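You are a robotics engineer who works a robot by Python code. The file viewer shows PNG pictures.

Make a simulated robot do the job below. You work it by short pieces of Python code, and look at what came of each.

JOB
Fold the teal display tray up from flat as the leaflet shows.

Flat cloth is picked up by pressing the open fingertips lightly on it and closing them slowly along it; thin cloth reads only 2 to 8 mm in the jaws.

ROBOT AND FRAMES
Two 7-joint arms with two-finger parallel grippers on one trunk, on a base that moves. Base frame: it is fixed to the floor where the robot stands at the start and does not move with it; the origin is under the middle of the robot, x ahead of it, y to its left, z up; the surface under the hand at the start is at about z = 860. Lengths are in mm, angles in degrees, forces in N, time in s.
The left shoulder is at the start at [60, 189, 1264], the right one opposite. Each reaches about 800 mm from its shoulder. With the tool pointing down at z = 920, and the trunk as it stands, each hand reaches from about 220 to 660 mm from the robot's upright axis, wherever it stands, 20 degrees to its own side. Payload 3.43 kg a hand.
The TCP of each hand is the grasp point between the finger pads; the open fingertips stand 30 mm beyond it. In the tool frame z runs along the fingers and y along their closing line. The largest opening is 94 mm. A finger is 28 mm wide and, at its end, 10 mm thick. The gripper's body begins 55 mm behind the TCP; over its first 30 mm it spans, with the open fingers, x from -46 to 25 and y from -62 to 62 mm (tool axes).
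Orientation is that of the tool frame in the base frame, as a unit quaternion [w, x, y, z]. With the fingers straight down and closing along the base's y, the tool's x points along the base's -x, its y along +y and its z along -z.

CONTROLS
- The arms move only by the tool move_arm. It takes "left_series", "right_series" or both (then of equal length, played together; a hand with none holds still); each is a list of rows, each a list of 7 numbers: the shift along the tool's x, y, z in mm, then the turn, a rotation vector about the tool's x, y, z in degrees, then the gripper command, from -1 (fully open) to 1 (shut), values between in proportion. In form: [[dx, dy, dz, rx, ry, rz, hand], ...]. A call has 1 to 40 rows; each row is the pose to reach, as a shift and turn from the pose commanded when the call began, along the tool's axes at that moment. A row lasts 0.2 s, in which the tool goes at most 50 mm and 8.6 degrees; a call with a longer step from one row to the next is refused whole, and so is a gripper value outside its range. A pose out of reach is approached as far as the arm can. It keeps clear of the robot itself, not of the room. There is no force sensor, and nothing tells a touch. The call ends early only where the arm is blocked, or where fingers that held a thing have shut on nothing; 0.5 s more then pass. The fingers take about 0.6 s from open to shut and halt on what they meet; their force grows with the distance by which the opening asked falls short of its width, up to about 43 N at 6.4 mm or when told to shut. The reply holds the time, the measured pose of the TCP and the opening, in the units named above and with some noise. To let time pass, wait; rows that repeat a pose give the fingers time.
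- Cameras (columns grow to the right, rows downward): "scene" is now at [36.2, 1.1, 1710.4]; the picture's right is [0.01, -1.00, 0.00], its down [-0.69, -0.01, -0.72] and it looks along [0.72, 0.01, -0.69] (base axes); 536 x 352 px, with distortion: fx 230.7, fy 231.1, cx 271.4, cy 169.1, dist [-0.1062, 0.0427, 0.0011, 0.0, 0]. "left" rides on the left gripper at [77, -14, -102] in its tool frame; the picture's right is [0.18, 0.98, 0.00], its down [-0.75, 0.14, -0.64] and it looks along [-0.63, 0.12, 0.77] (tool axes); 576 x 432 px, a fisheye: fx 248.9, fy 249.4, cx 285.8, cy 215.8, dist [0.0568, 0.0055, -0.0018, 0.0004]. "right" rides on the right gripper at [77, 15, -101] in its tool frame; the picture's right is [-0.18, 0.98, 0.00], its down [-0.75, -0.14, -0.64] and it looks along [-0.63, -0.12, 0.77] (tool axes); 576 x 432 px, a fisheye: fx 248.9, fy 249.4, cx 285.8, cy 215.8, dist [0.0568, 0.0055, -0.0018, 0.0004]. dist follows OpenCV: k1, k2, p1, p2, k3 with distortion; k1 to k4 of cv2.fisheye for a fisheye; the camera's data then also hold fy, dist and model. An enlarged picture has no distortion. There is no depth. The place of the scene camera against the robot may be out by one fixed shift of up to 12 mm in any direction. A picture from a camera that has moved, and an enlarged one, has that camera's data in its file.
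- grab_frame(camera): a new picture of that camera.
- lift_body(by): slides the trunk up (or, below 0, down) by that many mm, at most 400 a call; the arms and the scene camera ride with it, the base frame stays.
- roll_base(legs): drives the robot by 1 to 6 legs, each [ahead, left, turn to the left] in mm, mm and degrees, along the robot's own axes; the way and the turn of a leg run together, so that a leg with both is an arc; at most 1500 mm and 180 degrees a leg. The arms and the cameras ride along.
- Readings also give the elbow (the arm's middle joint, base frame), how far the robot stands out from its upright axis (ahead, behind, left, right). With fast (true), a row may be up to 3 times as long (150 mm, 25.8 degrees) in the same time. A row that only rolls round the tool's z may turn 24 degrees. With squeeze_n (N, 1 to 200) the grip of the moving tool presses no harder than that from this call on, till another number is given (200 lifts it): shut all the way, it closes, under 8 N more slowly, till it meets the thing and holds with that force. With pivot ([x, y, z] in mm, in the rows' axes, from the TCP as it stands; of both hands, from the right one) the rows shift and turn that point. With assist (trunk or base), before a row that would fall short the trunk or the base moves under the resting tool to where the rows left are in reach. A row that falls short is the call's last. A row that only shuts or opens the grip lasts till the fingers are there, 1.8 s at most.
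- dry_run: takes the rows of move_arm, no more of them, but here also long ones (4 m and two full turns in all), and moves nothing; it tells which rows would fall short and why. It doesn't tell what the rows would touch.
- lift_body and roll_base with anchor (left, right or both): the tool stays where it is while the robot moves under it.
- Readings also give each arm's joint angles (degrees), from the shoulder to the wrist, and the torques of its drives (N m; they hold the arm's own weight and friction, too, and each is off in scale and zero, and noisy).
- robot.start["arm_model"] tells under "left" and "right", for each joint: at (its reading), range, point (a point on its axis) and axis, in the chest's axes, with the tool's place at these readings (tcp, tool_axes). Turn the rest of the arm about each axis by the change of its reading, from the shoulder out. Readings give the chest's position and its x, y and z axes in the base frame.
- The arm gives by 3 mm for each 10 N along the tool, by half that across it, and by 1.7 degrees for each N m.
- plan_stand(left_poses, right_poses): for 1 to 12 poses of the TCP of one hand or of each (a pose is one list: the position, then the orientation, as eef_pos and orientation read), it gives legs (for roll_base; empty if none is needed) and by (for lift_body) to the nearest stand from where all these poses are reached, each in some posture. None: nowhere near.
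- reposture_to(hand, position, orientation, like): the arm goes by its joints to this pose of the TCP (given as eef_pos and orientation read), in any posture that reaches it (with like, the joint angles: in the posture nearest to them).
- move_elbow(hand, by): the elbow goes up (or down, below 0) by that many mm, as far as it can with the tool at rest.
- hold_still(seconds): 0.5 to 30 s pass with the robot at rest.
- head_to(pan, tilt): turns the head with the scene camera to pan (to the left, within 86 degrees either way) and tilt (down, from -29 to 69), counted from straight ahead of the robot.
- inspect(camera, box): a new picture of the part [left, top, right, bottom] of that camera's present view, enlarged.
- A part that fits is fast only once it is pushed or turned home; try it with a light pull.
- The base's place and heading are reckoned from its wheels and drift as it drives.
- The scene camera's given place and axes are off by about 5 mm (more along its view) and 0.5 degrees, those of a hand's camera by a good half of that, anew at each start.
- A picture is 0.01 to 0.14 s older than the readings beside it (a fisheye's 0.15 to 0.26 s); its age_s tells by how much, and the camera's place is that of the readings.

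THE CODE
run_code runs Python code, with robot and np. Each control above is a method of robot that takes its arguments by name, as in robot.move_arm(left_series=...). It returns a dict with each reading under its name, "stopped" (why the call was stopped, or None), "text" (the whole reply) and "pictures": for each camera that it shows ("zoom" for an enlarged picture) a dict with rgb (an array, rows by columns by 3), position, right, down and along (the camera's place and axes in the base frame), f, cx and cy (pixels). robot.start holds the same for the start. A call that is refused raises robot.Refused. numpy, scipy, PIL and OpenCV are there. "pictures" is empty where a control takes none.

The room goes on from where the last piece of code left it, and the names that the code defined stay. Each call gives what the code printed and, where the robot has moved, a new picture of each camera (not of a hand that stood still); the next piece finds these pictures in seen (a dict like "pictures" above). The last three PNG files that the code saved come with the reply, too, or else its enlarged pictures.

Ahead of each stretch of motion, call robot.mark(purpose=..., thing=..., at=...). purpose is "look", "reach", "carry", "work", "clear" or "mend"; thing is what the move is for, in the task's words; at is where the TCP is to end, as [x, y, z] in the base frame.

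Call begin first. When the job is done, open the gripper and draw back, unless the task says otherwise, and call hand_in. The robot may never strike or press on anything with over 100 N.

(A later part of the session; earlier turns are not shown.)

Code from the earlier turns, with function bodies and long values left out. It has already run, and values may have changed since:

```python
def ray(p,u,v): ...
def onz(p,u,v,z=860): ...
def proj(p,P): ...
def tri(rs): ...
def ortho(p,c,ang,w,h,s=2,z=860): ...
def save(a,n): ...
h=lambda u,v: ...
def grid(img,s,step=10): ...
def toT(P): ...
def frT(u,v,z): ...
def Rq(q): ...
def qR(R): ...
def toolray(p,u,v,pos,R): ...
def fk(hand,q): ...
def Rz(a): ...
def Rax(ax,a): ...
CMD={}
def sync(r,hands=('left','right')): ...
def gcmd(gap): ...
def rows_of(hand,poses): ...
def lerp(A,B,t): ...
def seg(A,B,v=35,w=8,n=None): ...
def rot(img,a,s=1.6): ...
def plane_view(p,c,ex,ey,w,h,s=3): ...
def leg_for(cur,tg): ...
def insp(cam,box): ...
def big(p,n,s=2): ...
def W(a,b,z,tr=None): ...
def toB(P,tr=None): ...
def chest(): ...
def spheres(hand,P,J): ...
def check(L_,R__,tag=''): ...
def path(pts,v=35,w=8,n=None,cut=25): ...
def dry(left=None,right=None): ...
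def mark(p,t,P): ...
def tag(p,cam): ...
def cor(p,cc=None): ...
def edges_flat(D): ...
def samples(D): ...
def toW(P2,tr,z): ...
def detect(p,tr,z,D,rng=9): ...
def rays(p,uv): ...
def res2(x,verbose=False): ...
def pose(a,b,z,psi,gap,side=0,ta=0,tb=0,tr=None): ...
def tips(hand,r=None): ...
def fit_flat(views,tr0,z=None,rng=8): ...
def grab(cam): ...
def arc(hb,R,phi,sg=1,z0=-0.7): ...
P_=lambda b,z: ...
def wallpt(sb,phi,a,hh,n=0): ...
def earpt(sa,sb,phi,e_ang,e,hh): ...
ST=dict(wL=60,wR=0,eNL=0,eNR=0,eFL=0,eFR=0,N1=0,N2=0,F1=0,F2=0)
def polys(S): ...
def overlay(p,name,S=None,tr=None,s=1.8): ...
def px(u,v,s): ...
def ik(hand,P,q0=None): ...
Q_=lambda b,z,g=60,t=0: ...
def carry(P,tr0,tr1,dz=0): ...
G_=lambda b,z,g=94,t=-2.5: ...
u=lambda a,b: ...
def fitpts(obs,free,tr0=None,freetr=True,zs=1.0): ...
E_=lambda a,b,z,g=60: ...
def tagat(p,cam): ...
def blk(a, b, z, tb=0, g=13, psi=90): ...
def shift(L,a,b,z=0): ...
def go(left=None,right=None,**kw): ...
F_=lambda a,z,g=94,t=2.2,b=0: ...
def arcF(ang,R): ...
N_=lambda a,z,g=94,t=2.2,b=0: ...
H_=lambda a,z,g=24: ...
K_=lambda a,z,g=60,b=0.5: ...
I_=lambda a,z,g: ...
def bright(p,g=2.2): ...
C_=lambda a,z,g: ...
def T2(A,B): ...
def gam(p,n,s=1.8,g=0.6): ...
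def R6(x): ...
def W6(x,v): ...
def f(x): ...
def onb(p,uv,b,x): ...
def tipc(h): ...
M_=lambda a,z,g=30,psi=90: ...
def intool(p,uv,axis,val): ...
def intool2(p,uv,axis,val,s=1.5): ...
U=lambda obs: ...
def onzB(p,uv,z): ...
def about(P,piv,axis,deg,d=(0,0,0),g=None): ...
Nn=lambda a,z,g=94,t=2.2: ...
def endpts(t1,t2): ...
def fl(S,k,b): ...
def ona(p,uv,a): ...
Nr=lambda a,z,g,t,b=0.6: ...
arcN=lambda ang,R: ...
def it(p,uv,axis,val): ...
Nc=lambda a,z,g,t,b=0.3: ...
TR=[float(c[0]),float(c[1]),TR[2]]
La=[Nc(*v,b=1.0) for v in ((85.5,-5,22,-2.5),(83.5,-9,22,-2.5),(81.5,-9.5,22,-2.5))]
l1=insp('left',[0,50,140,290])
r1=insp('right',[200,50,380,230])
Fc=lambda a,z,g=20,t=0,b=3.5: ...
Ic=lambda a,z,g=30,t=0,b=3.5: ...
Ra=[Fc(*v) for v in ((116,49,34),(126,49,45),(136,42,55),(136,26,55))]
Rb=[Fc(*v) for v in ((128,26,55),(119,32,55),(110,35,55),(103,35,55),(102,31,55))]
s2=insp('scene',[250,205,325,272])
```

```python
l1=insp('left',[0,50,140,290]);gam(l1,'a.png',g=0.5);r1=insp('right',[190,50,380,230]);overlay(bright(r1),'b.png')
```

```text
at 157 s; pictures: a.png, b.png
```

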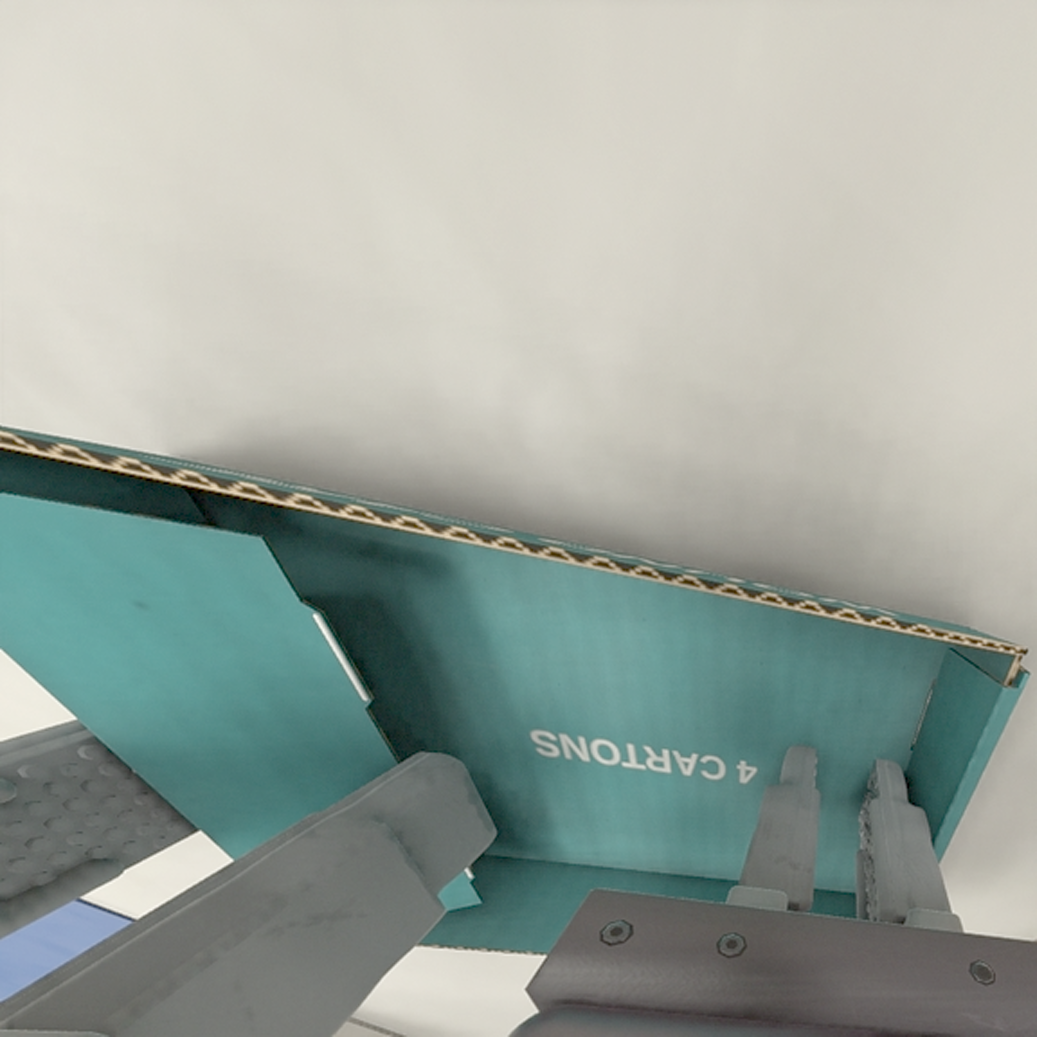

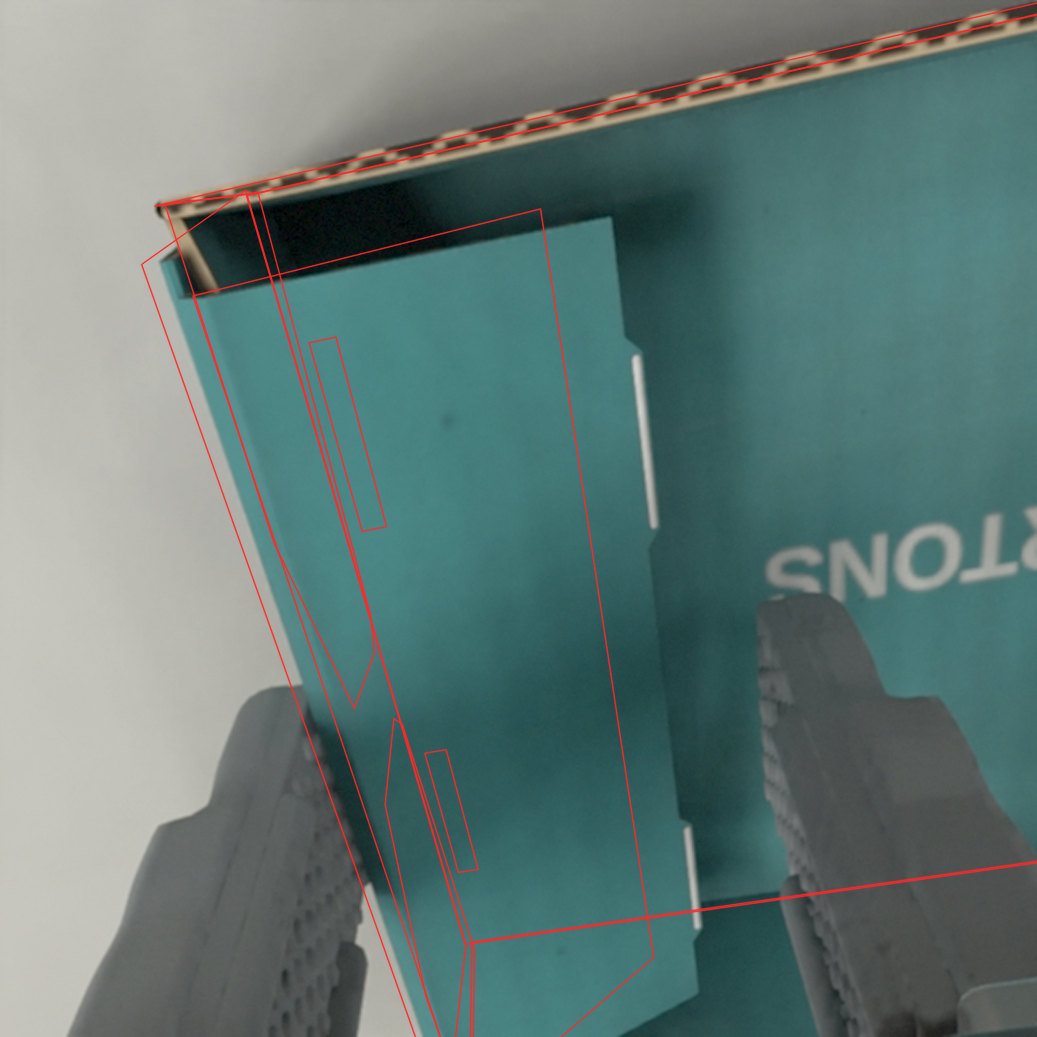

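```python
Ra=[Fc(*v) for v in ((102,34,40),(102,34.5,27),(102,30,20),(102,26,14))]+[Ic(*v) for v in ((93,24,14,-0.5),(97,24,14,-1),(100,24.5,14,-1.5),(100,24.5,14,-1.5),(100,24.5,14,-1.5))]
mark('work','far inner wall, pressed out against the ears',Ra[-1]);r=go(None,Ra);print(tips('right'),tips('left'))
```

```text
left [699.0, 85.0, 891.5] err [-1.  -5.2 11.5] [-1.3 -0.4 -0.2] gap 20.7 q [-25.2, 63.2, 17.2, 76.7, -2.2, 23.9, 59.9] tau [3.64, -1.01, 4.29, 3.6, -0.64, 2.29, 0.15]
right [712.1, -75.8, 921.0] err [-3.2  8.7  6.3] [ 1.4 -0.2 -0.3] gap 40.6 q [-6.9, 63.7, 18.0, 63.1, 0.1, 35.1, -25.9] tau [10.69, -13.35, -7.4, -6.49, -3.42, -1.7, -0.06]
t 158.6 chest [294.8, 301.9, 1266.3]
[array([77. ,  1.2, 31. ]), array([117.6,   1. ,  31. ])] [array([-75. ,  -0.2,   1.7]), array([-54.3,  -0.2,   1.3])]
at 159 s; pictures: scene, right, left
```

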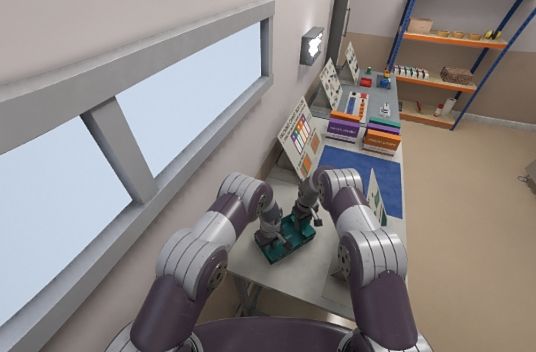

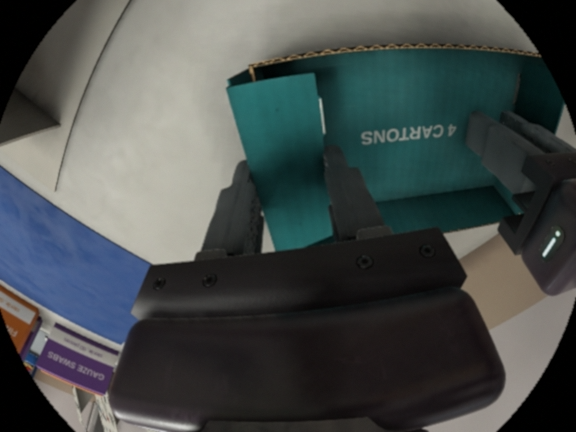

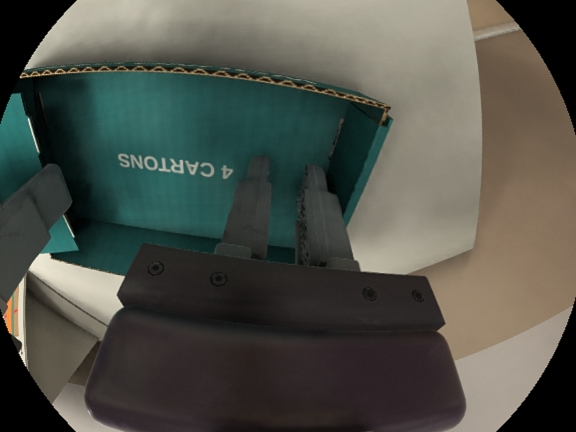

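```python
l1=insp('left',[30,80,100,150]);gam(l1,'a.png',g=0.45);r1=insp('right',[240,55,360,215]);gam(r1,'b.png',g=0.45)
```

```text
at 159 s; pictures: a.png, b.png
```

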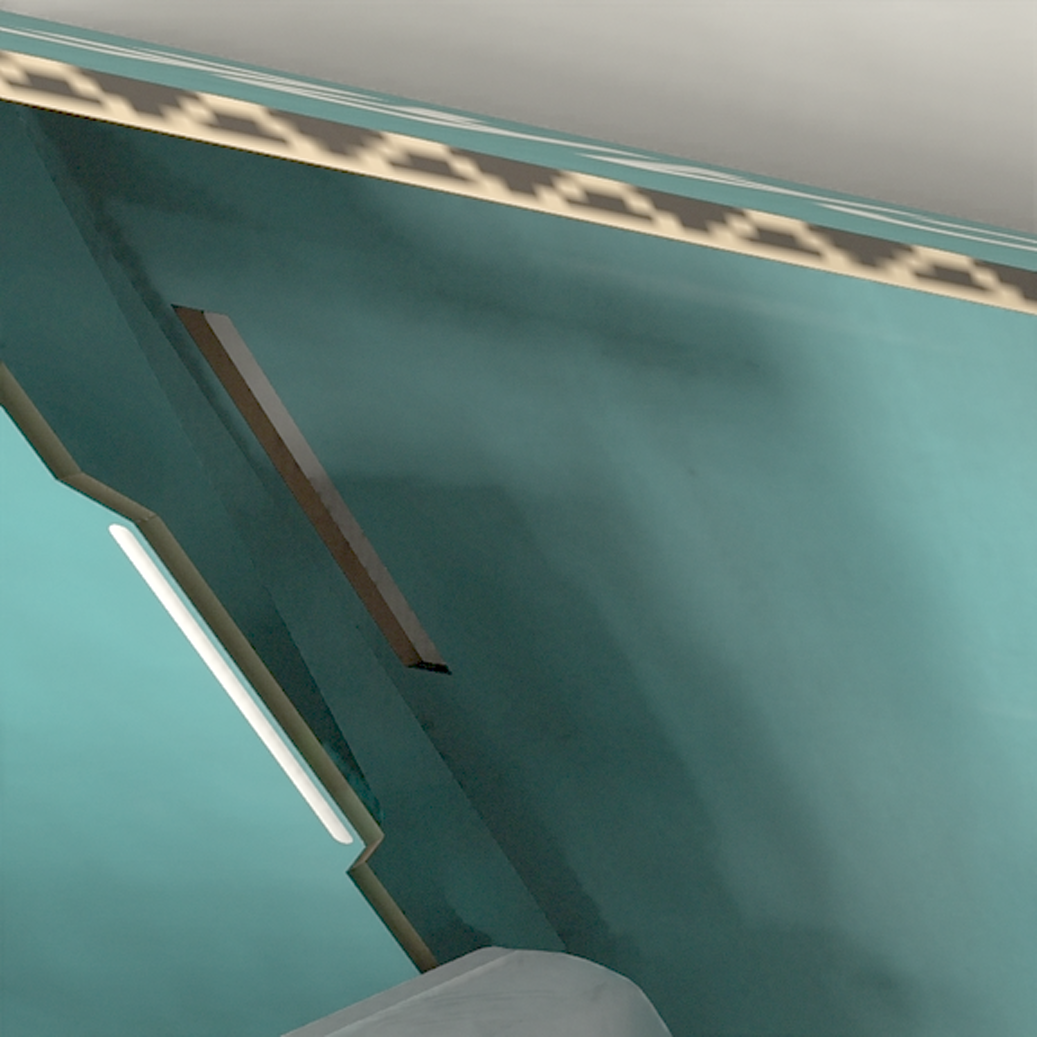

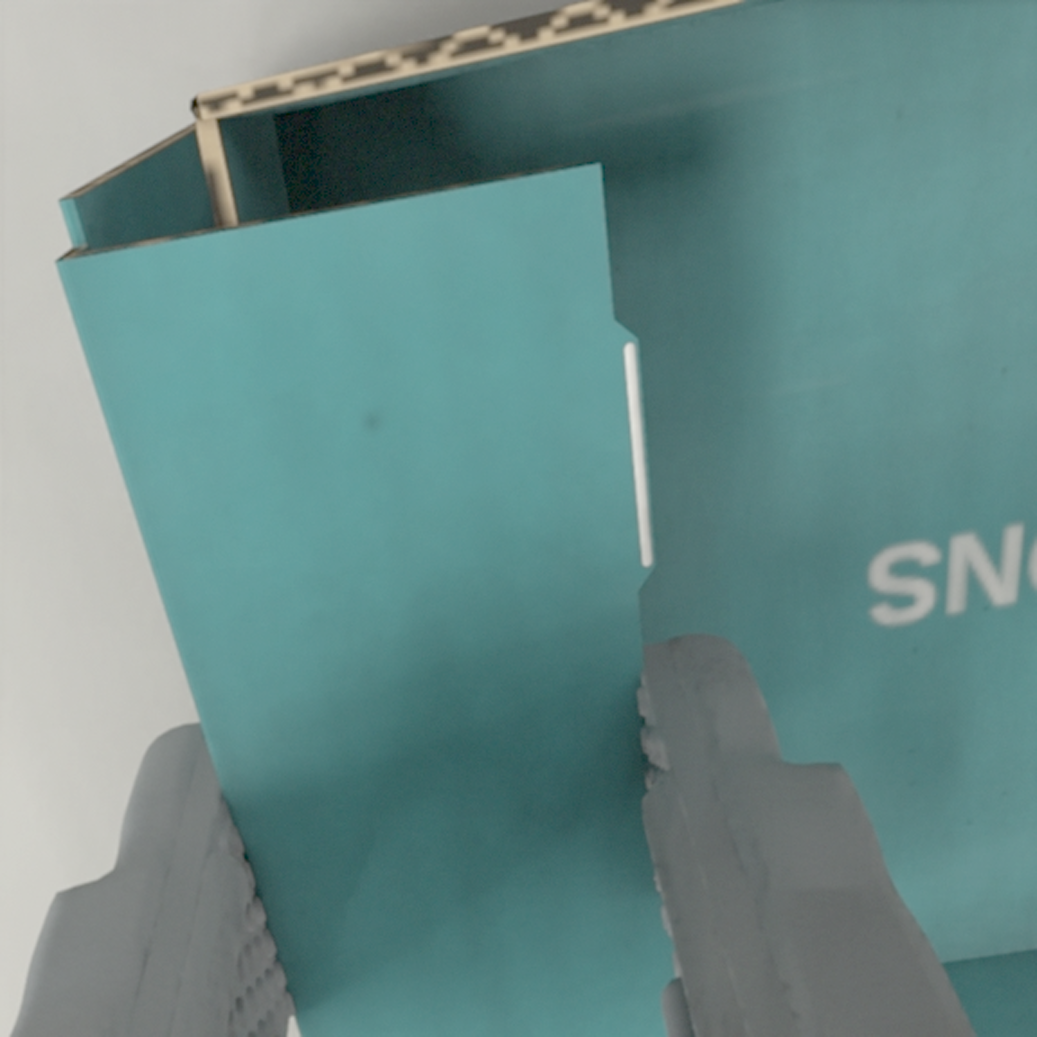

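```python
Ra=[Fc(*v) for v in ((121,29,50,0),(117,31,52,2),(109,34,52,6),(103,34.5,52,9),(102.5,34.5,52,9))]
for P in (Ra[-1],): check(Nc(80,2,21,-2.5),P)
mark('mend','far end wall, back upright',Ra[-1]);r=go(None,Ra);print(tips('right'),tips('left'))
```

```text
arms 38 (42, 53) leaflet 116 wall 72 L [-25.  64.  17.  76.  -3.  26.  61.] 0 R [ -5.  65.  18.  58.  12.  44. -37.] 0
left [699.1, 84.5, 891.5] err [-0.9 -5.7 11.5] [-0.8 -0.2 -0.1] gap 20.7 q [-25.1, 62.5, 17.5, 77.4, -2.3, 23.7, 59.9] tau [-0.22, -1.05, 0.6, 1.1, -0.28, -0.26, 0.22]
right [711.0, -64.0, 928.8] err [-2.5 -4.1  0.6] [-0.5 -0.2 -0.1] gap 52.1 q [-5.4, 63.9, 17.0, 62.4, 11.6, 41.0, -36.4] tau [-2.86, -15.76, -7.43, -3.2, 0.97, 0.64, 0.05]
t 159.9 chest [296.3, 296.0, 1267.3]
[array([55.2,  0.8, 43. ]), array([106.8,   0.8,  35.3])] [array([-74.8,  -0.2,   1.8]), array([-54.1,  -0.2,   1.2])]
at 160 s; pictures: scene, right
```

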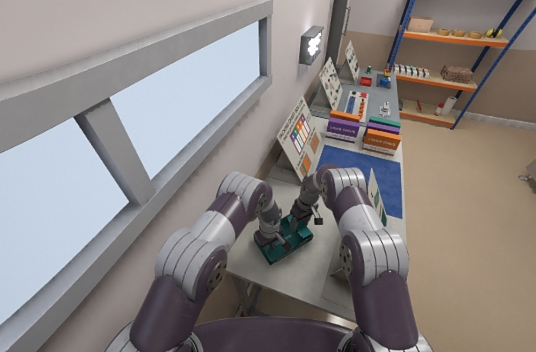

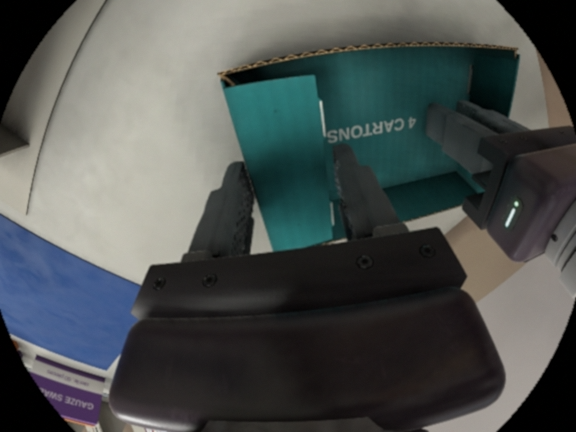

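```python
ST.update(F1=89,F2=108)
s2=insp('scene',[250,205,325,272]);overlay(bright(s2),'c.png');l1=insp('left',[0,50,140,290]);overlay(bright(l1),'a.png');r1=insp('right',[190,50,380,230]);overlay(bright(r1),'b.png')
```

```text
at 160 s; pictures: c.png, a.png, b.png
```

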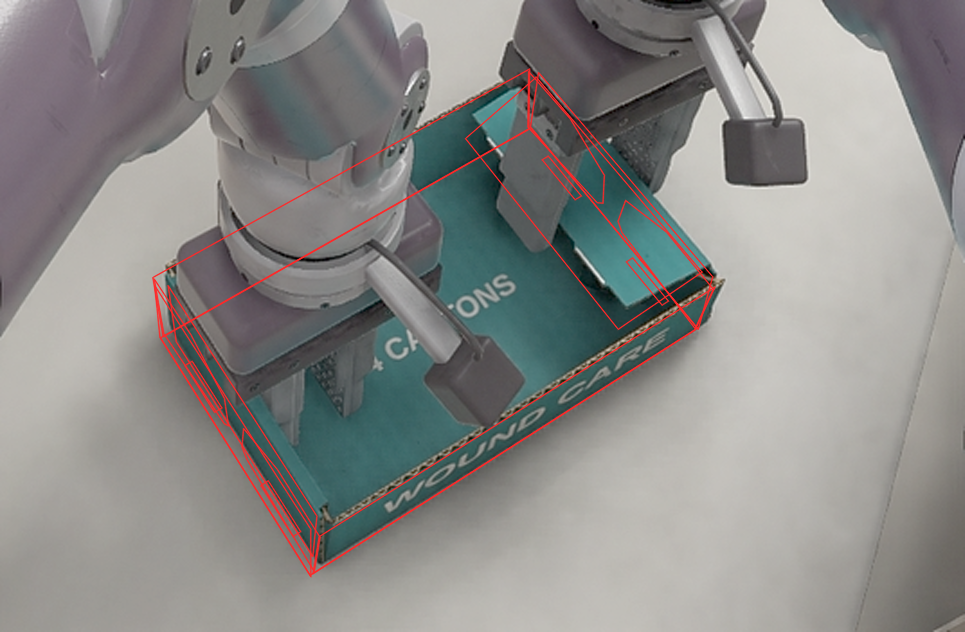

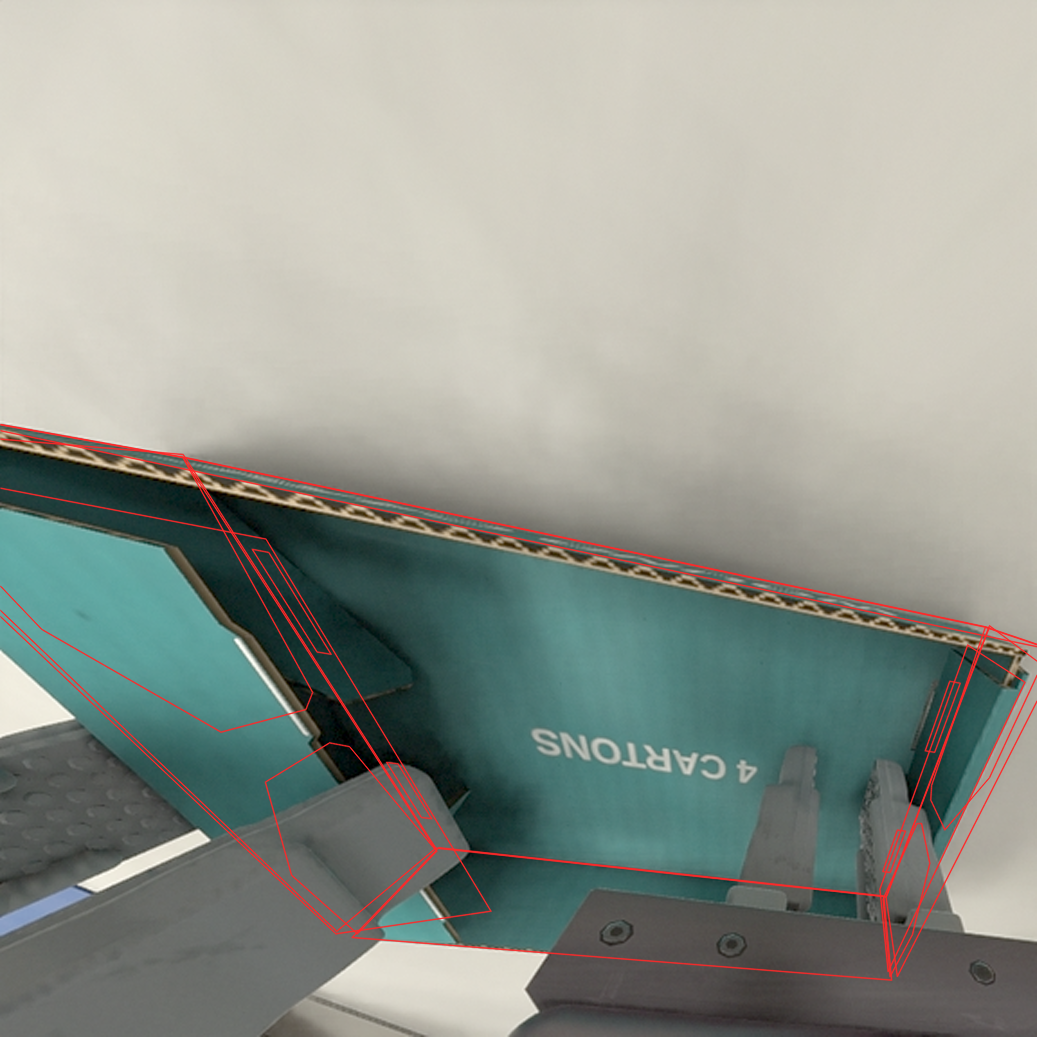

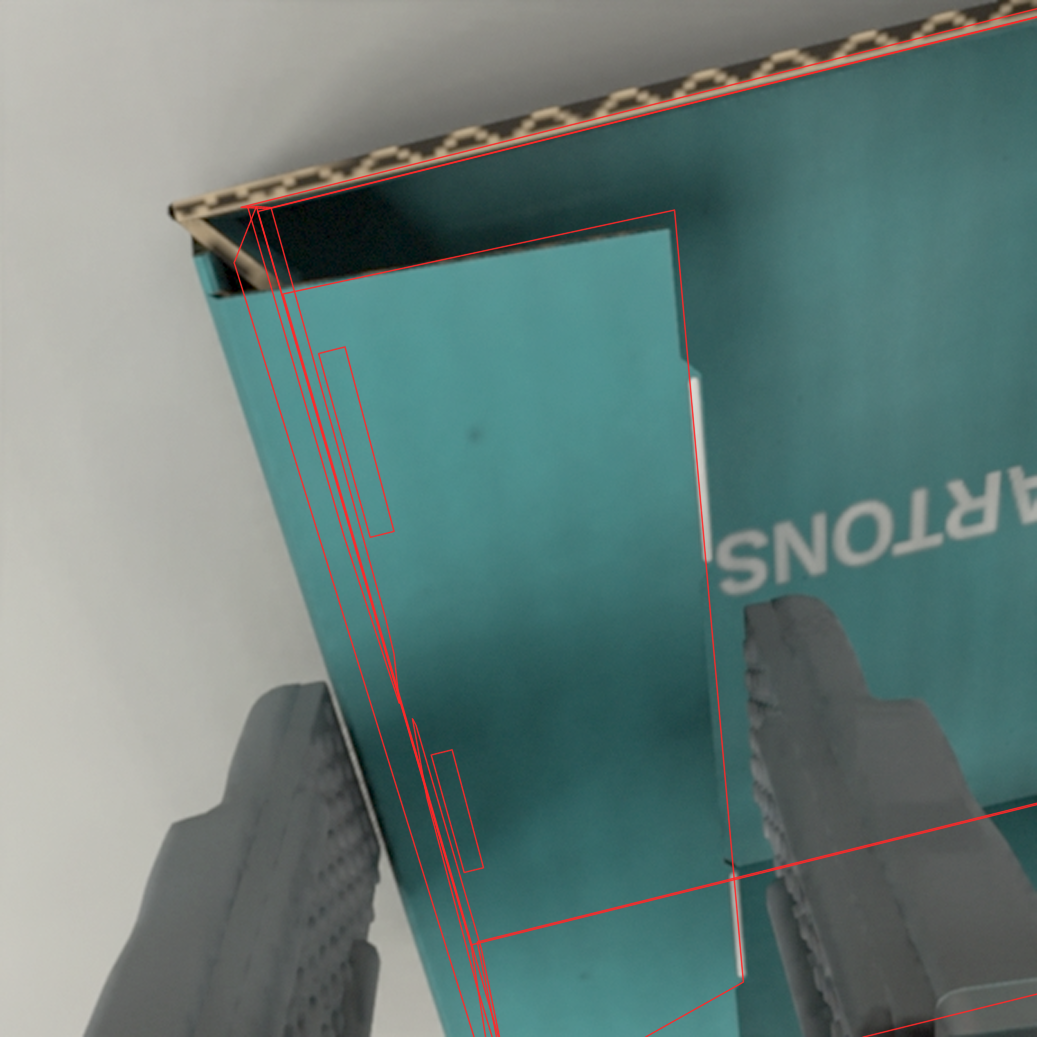

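```python
c=W(5,0.3,0);TR=[float(c[0]),float(c[1]),TR[2]]
Ra=[Fc(*v) for v in ((100.5,36,52,11.5),(102.5,37,52,13),(102.5,37,52,13))]
check(Nc(80,2,21,-2.5),Ra[-1])
if dry(None,Ra):
    mark('mend','far end wall, back upright',Ra[-1]);r=go(None,Ra);print(tips('right'),tips('left'))
ST.update(F1=87,F2=105)
s2=insp('scene',[280,205,325,250]);overlay(bright(s2),'c.png');l1=insp('left',[0,50,140,290]);overlay(bright(l1),'a.png');r1=insp('right',[190,50,380,230]);overlay(bright(r1),'b.png')
```

```text
arms 40 (42, 54) leaflet 106 wall 75 L [-25.  63.  17.  76.  -3.  26.  61.] 0 R [ -4.  66.  17.  56.  15.  48. -40.] 0
dry: every row is in reach
left [699.1, 84.6, 891.5] err [-0.9 -5.6 11.5] [-1.  -0.2 -0.1] gap 21.0 q [-25.1, 62.7, 17.4, 77.2, -2.3, 23.8, 59.9] tau [0.75, -1.45, 1.66, 1.73, -0.19, -0.1, 0.02]
right [712.9, -68.8, 932.5] err [-1.4 -1.5  0.4] [-0.2 -0.2 -0.2] gap 51.8 q [-3.4, 66.4, 15.2, 59.2, 15.4, 46.4, -40.7] tau [-1.43, -14.97, -7.12, -3.64, 0.44, 0.27, 0.0]
t 161.7 chest [296.7, 296.0, 1266.5]
[array([53.5,  2.1, 49. ]), array([104. ,   2. ,  37.5])] [array([-79.9,  -0.5,   1.8]), array([-58.9,  -0.5,   1.2])]
at 162 s; pictures: scene, right, c.png, a.png, b.png
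```

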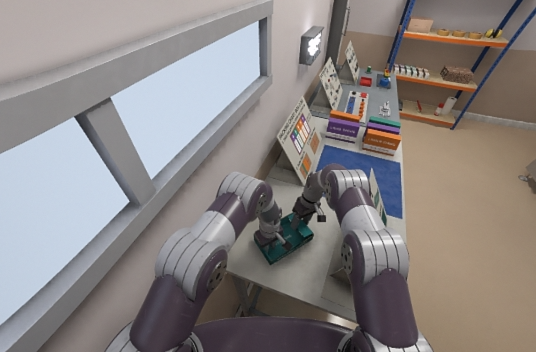

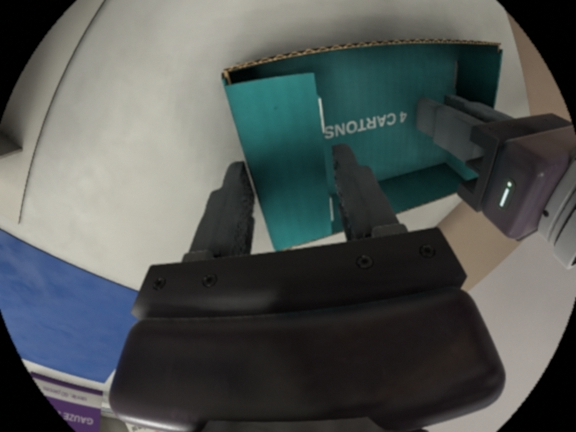

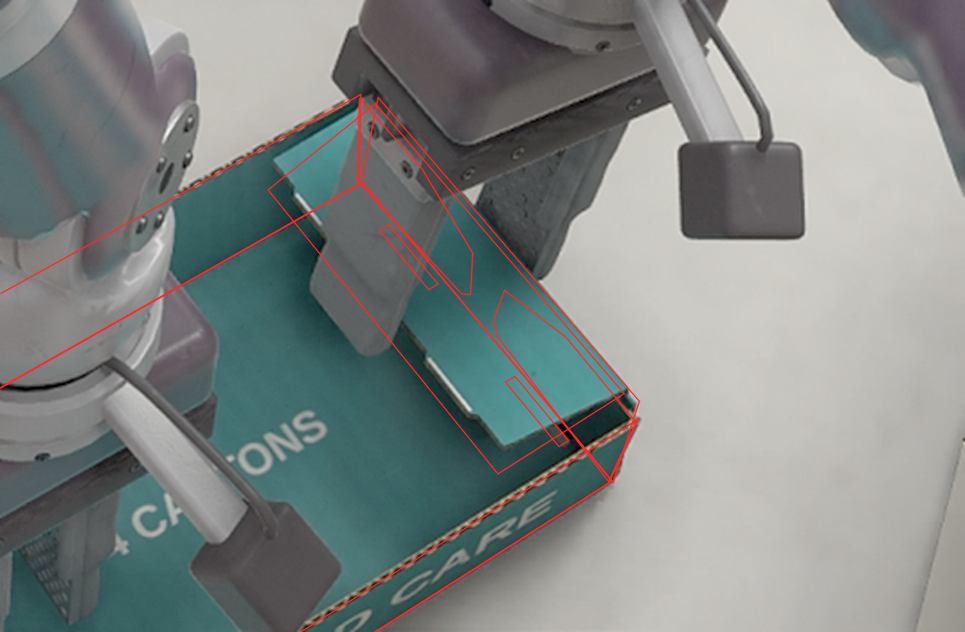

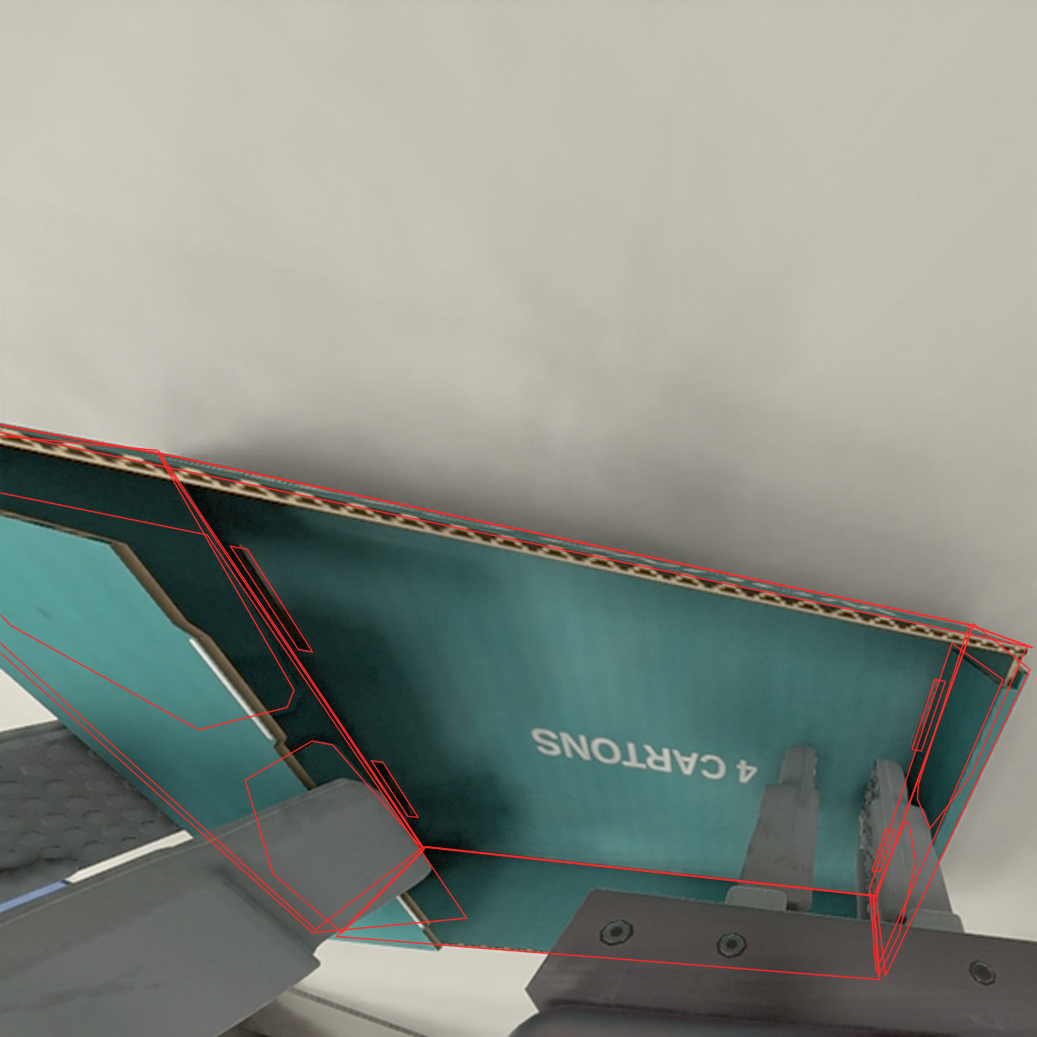

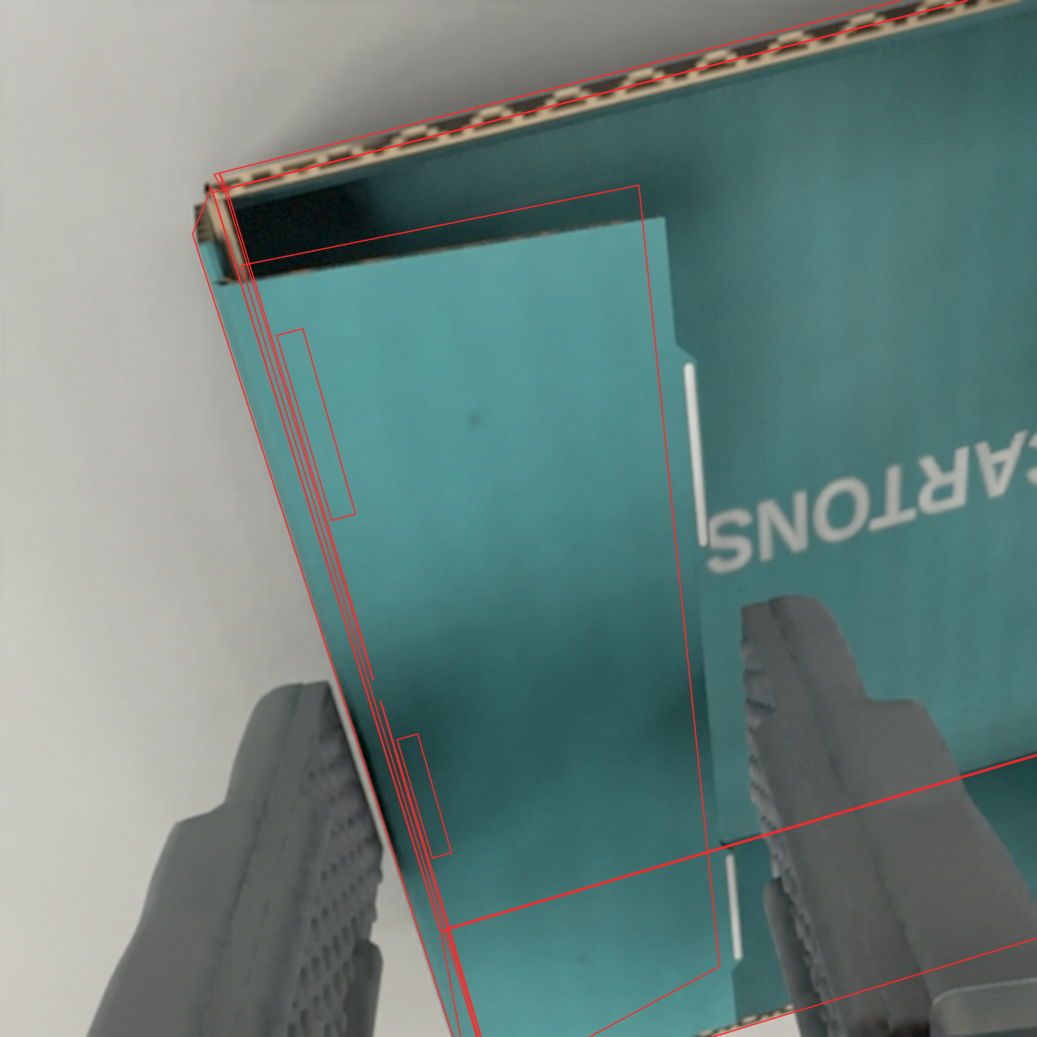

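```python
def flF(S,k,b):
    p=endpts(S['F1'],S['F2'])[k];return (p[0],b,p[1])
obs=[(l1,(118,543),lambda S:flF(S,3,-55)),(l1,(165,608),lambda S:flF(S,3,-43)),(l1,(280,750),lambda S:flF(S,3,19.5-39)),(l1,(438,947),lambda S:flF(S,3,55)),(l1,(240,547),lambda S:(95.1,-43.7,1.6)),(l1,(305,651),lambda S:(95.1,-18.7,1.6)),
(r1,(664,217),lambda S:flF(S,3,-55)),(r1,(676,344),lambda S:flF(S,3,-43)),(r1,(205,242),lambda S:flF(S,1,-61.2)),(s2,(502,446),lambda S:flF(S,3,-55)),(s2,(274,161),lambda S:flF(S,3,55))]
x=fitpts(U(obs),['F1','F2']);print(TR,endpts(x[3],x[4]))
print(T2((l1,(118,543)),(r1,(664,217))),T2((l1,(300,790)),(r1,(742,606))))
for t in (16,19): check(Nc(80,2,21,-2.5),Fc(102.5,38.5,52,t))
dry(None,[Fc(102.5,38.5,52,19),Fc(102.5,38.5,30,19)])
```

```text
fit [706.09, 15.2, -86.34, 86.45, 88.75, -0.98] res [0.3 2.9 0.8 0.4 0.3 0.3 1.  0.5 2.  0.6 0.5]
[704.7097569021022, 16.171023101047656, -85.8] (array([99.3,  1.2]), array([102. ,  44.4]), array([98.9, 48. ]), array([56.7, 51.5]))
(array([ 57.7, -53.8,  49.8]), array([0.4, 0.4])) (array([ 53.7, -12.6,  54.7]), array([1.5, 1.5]))
 arms 41 (42, 54) leaflet 99 wall 74 L [-25.  63.  17.  76.  -3.  26.  61.] 0 R [ -2.  68.  15.  55.  18.  51. -43.] 0
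 arms 42 (42, 55) leaflet 92 wall 74 L [-25.  63.  17.  76.  -3.  26.  61.] 0 R [ -1.  70.  14.  53.  20.  55. -45.] 0
dry: every row is in reach
at 162 s; pictures: scene
```

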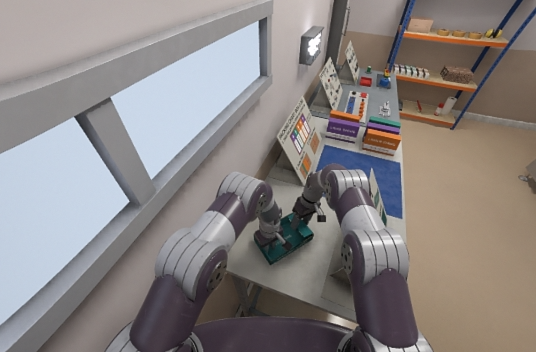

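```python
P1=Fc(102.3,38.5,52,20)
Ra=[Fc(102.4,38,52,16.5),P1,(P1[0],P1[1],gcmd(45)),Fc(101,38.5,37,20),Fc(102.3,38.5,30,19)]
mark('reach','far inner wall',Ra[-1]);r=go(None,Ra);print(tips('right'),tips('left'))
ST.update(F1=87,F2=95)
s2=insp('scene',[280,205,325,250]);overlay(bright(s2),'c.png');l1=insp('left',[0,50,140,290]);gam(l1,'a.png')
```

```text
left [699.2, 84.8, 891.5] err [-0.8 -5.4 11.5] [-0.9 -0.2 -0.1] gap 21.1 q [-25.1, 62.7, 17.4, 77.2, -2.3, 23.8, 60.0] tau [0.81, -1.66, 1.5, 1.73, -0.27, -0.08, 0.04]
right [712.7, -83.2, 932.1] err [-2.7 -2.   0.4] [ 0.3 -0.2 -0.1] gap 29.8 q [0.1, 72.2, 11.7, 52.6, 19.6, 55.7, -45.8] tau [0.12, -15.68, -7.74, -4.62, 0.34, 0.22, 0.05]
t 163.6 chest [296.7, 296.1, 1266.5]
[array([75.7,  0.8, 48.7]), array([103.9,   0.8,  38.9])] [array([-80.2,  -0.4,   1.8]), array([-59.1,  -0.4,   1.2])]
at 164 s; pictures: scene, right, c.png, a.png
```

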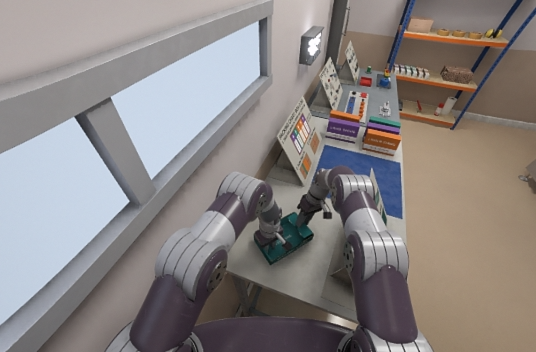

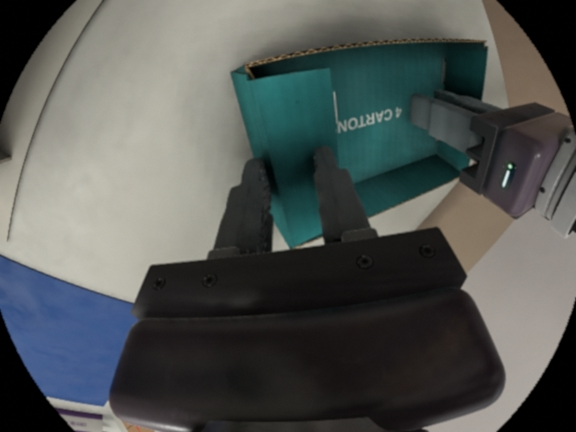

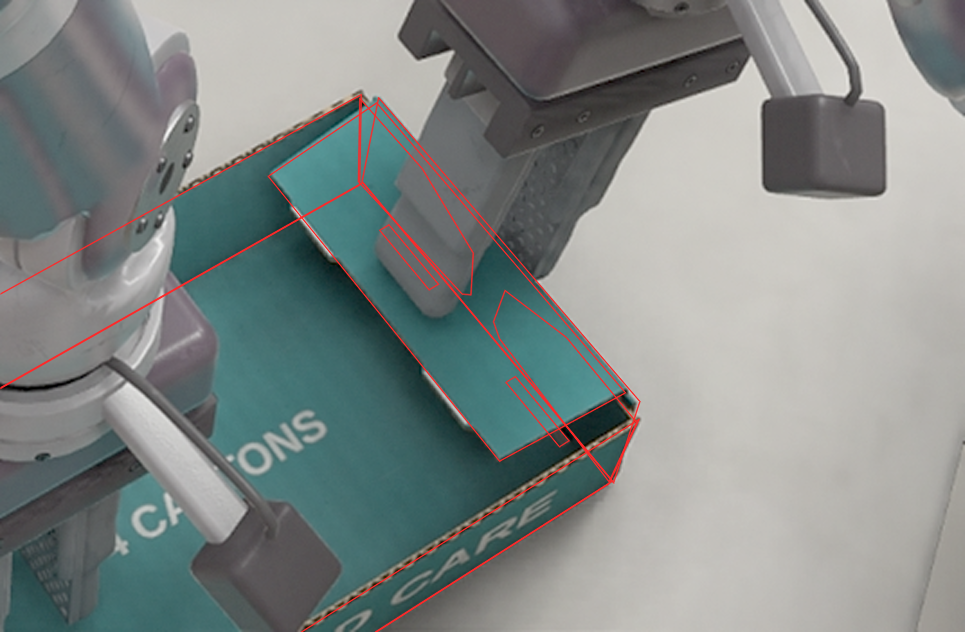

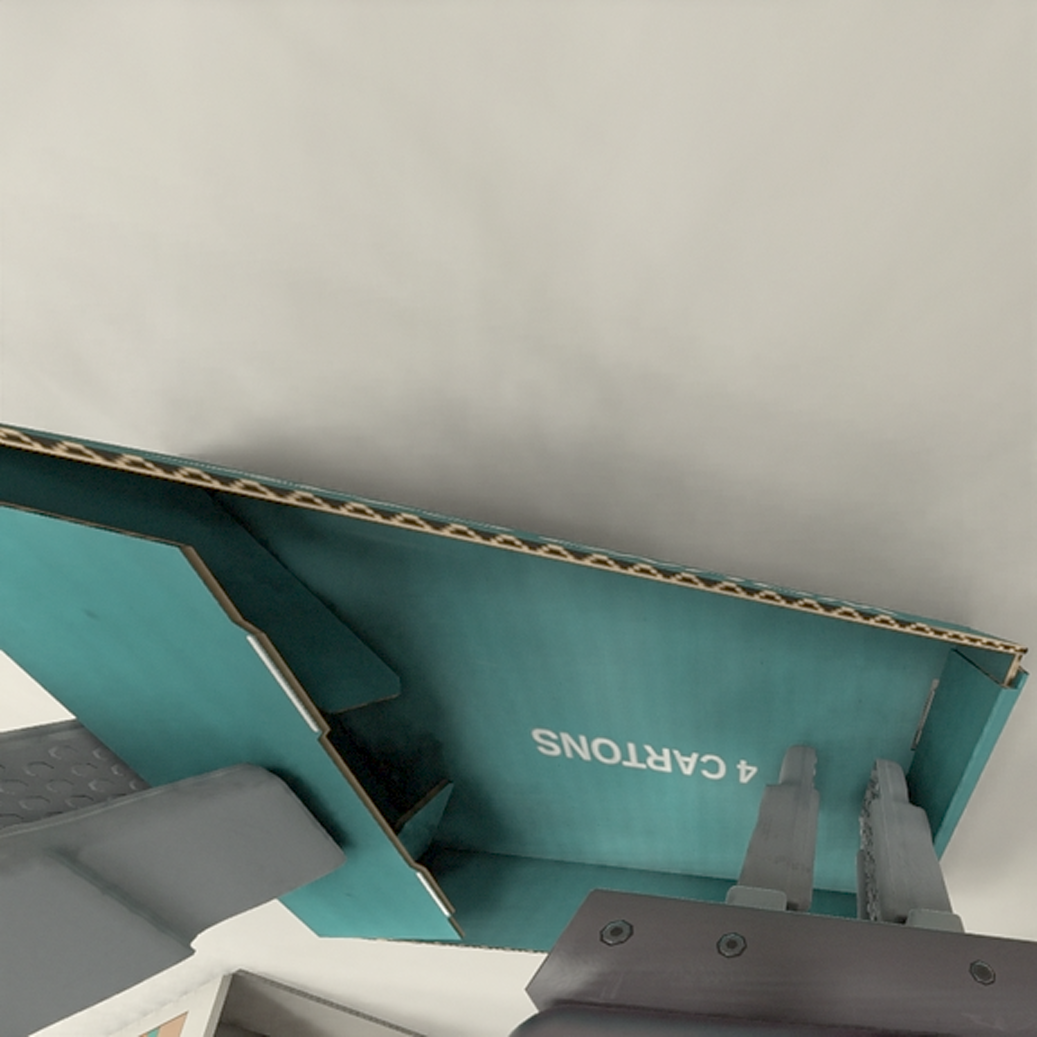

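```python
p1=insp('left',[0,50,140,290]); gam(p1,'a.png')
p2=insp('scene',[250,205,325,272]); gam(p2,'b.png')
p3=insp('right',[200,20,400,240]); gam(p3,'c.png')
print(tips('left'),tips('right'))
```

```text
[array([-80.2,  -0.4,   1.8]), array([-59.1,  -0.4,   1.2])] [array([75.7,  0.8, 48.7]), array([103.9,   0.8,  38.9])]
at 164 s; pictures: a.png, b.png, c.png
```

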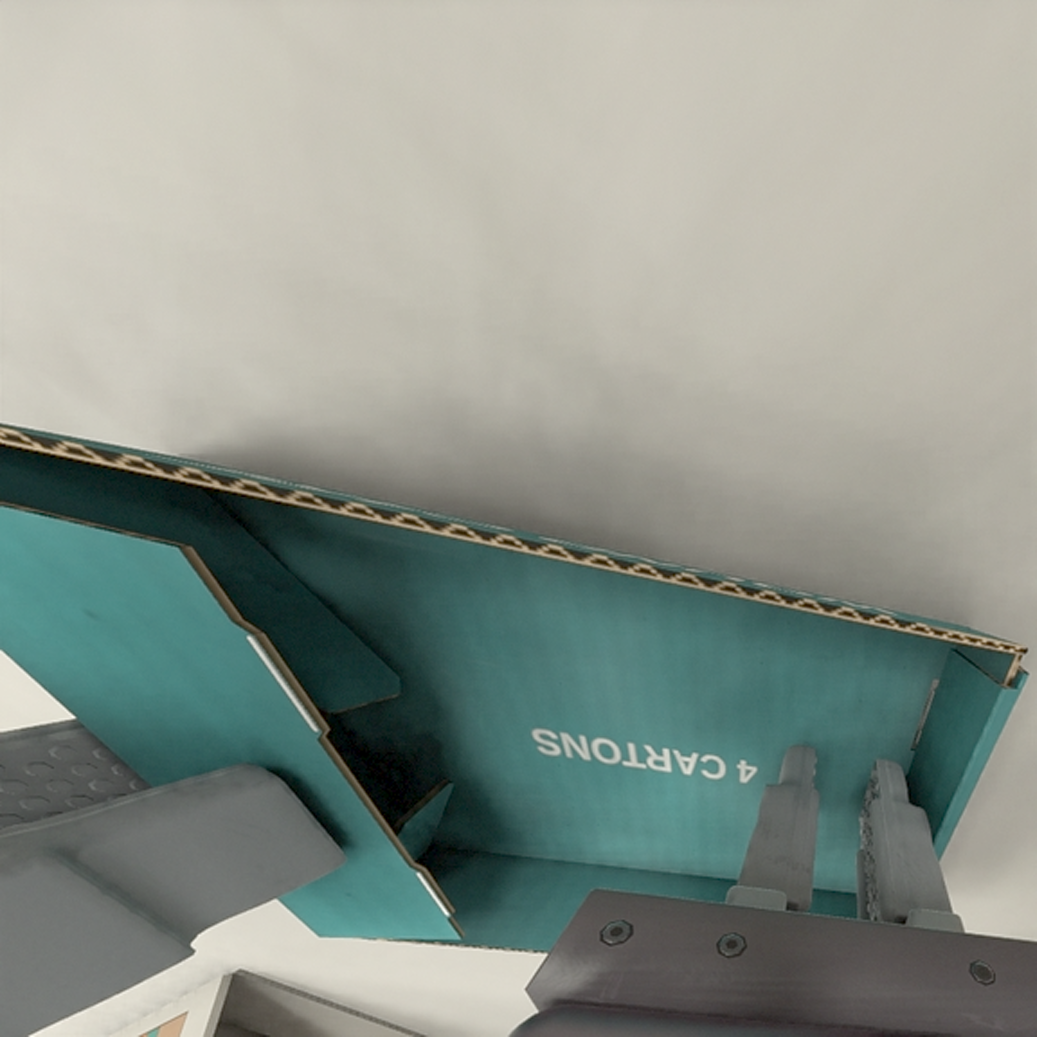

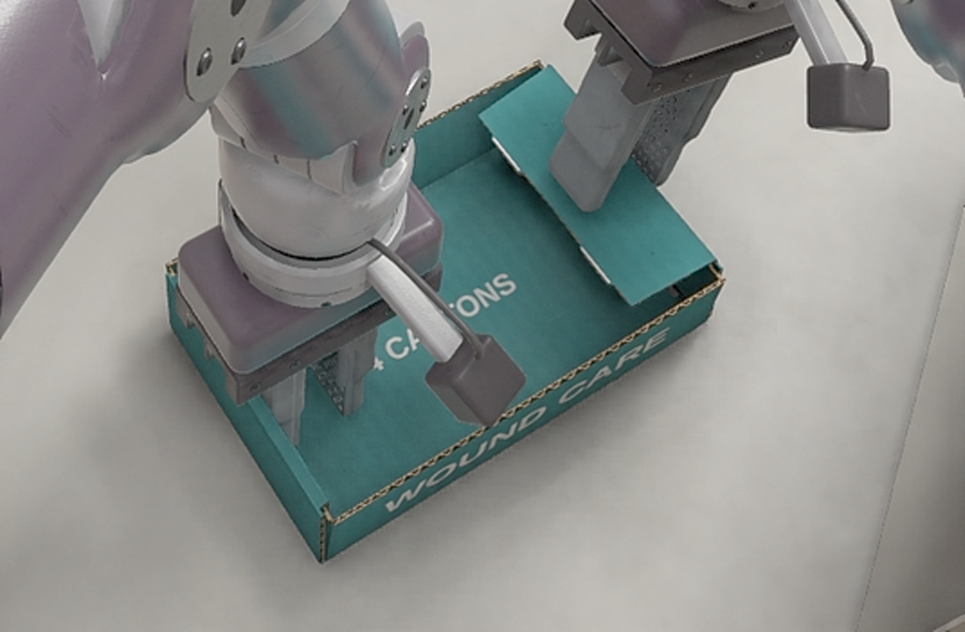

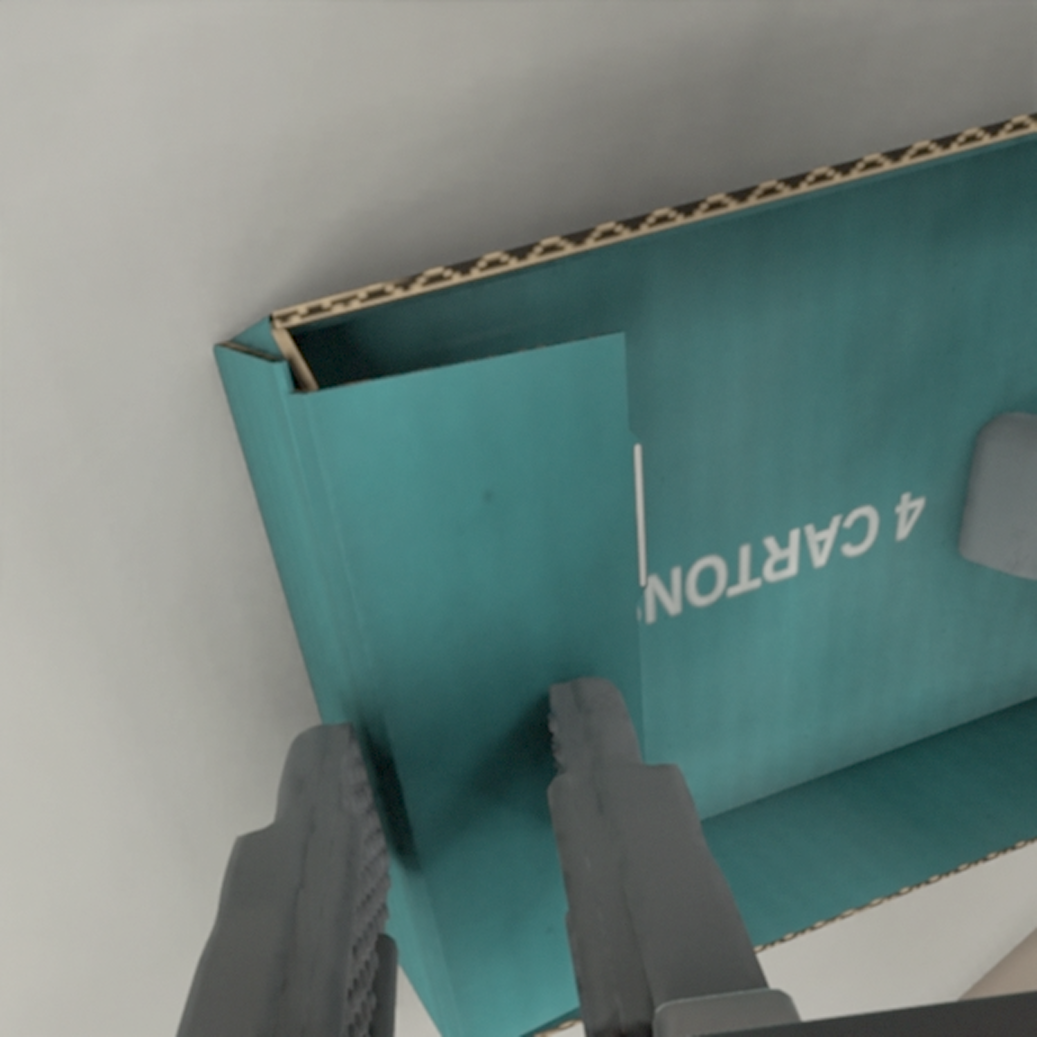

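```python
print(ST,TR)
ST.update(dict(wL=85,wR=85,eNL=90,eNR=90,eFL=110,eFR=110))
overlay(bright(p1),'a.png');overlay(bright(p2),'b.png');overlay(bright(p3),'c.png')
```

```text
{'wL': 84, 'wR': 84, 'eNL': 90, 'eNR': 90, 'eFL': 90, 'eFR': 90, 'N1': 90, 'N2': 180, 'F1': 87, 'F2': 95} [704.7097569021022, 16.171023101047656, -85.8]
at 164 s; pictures: a.png, b.png, c.png
```

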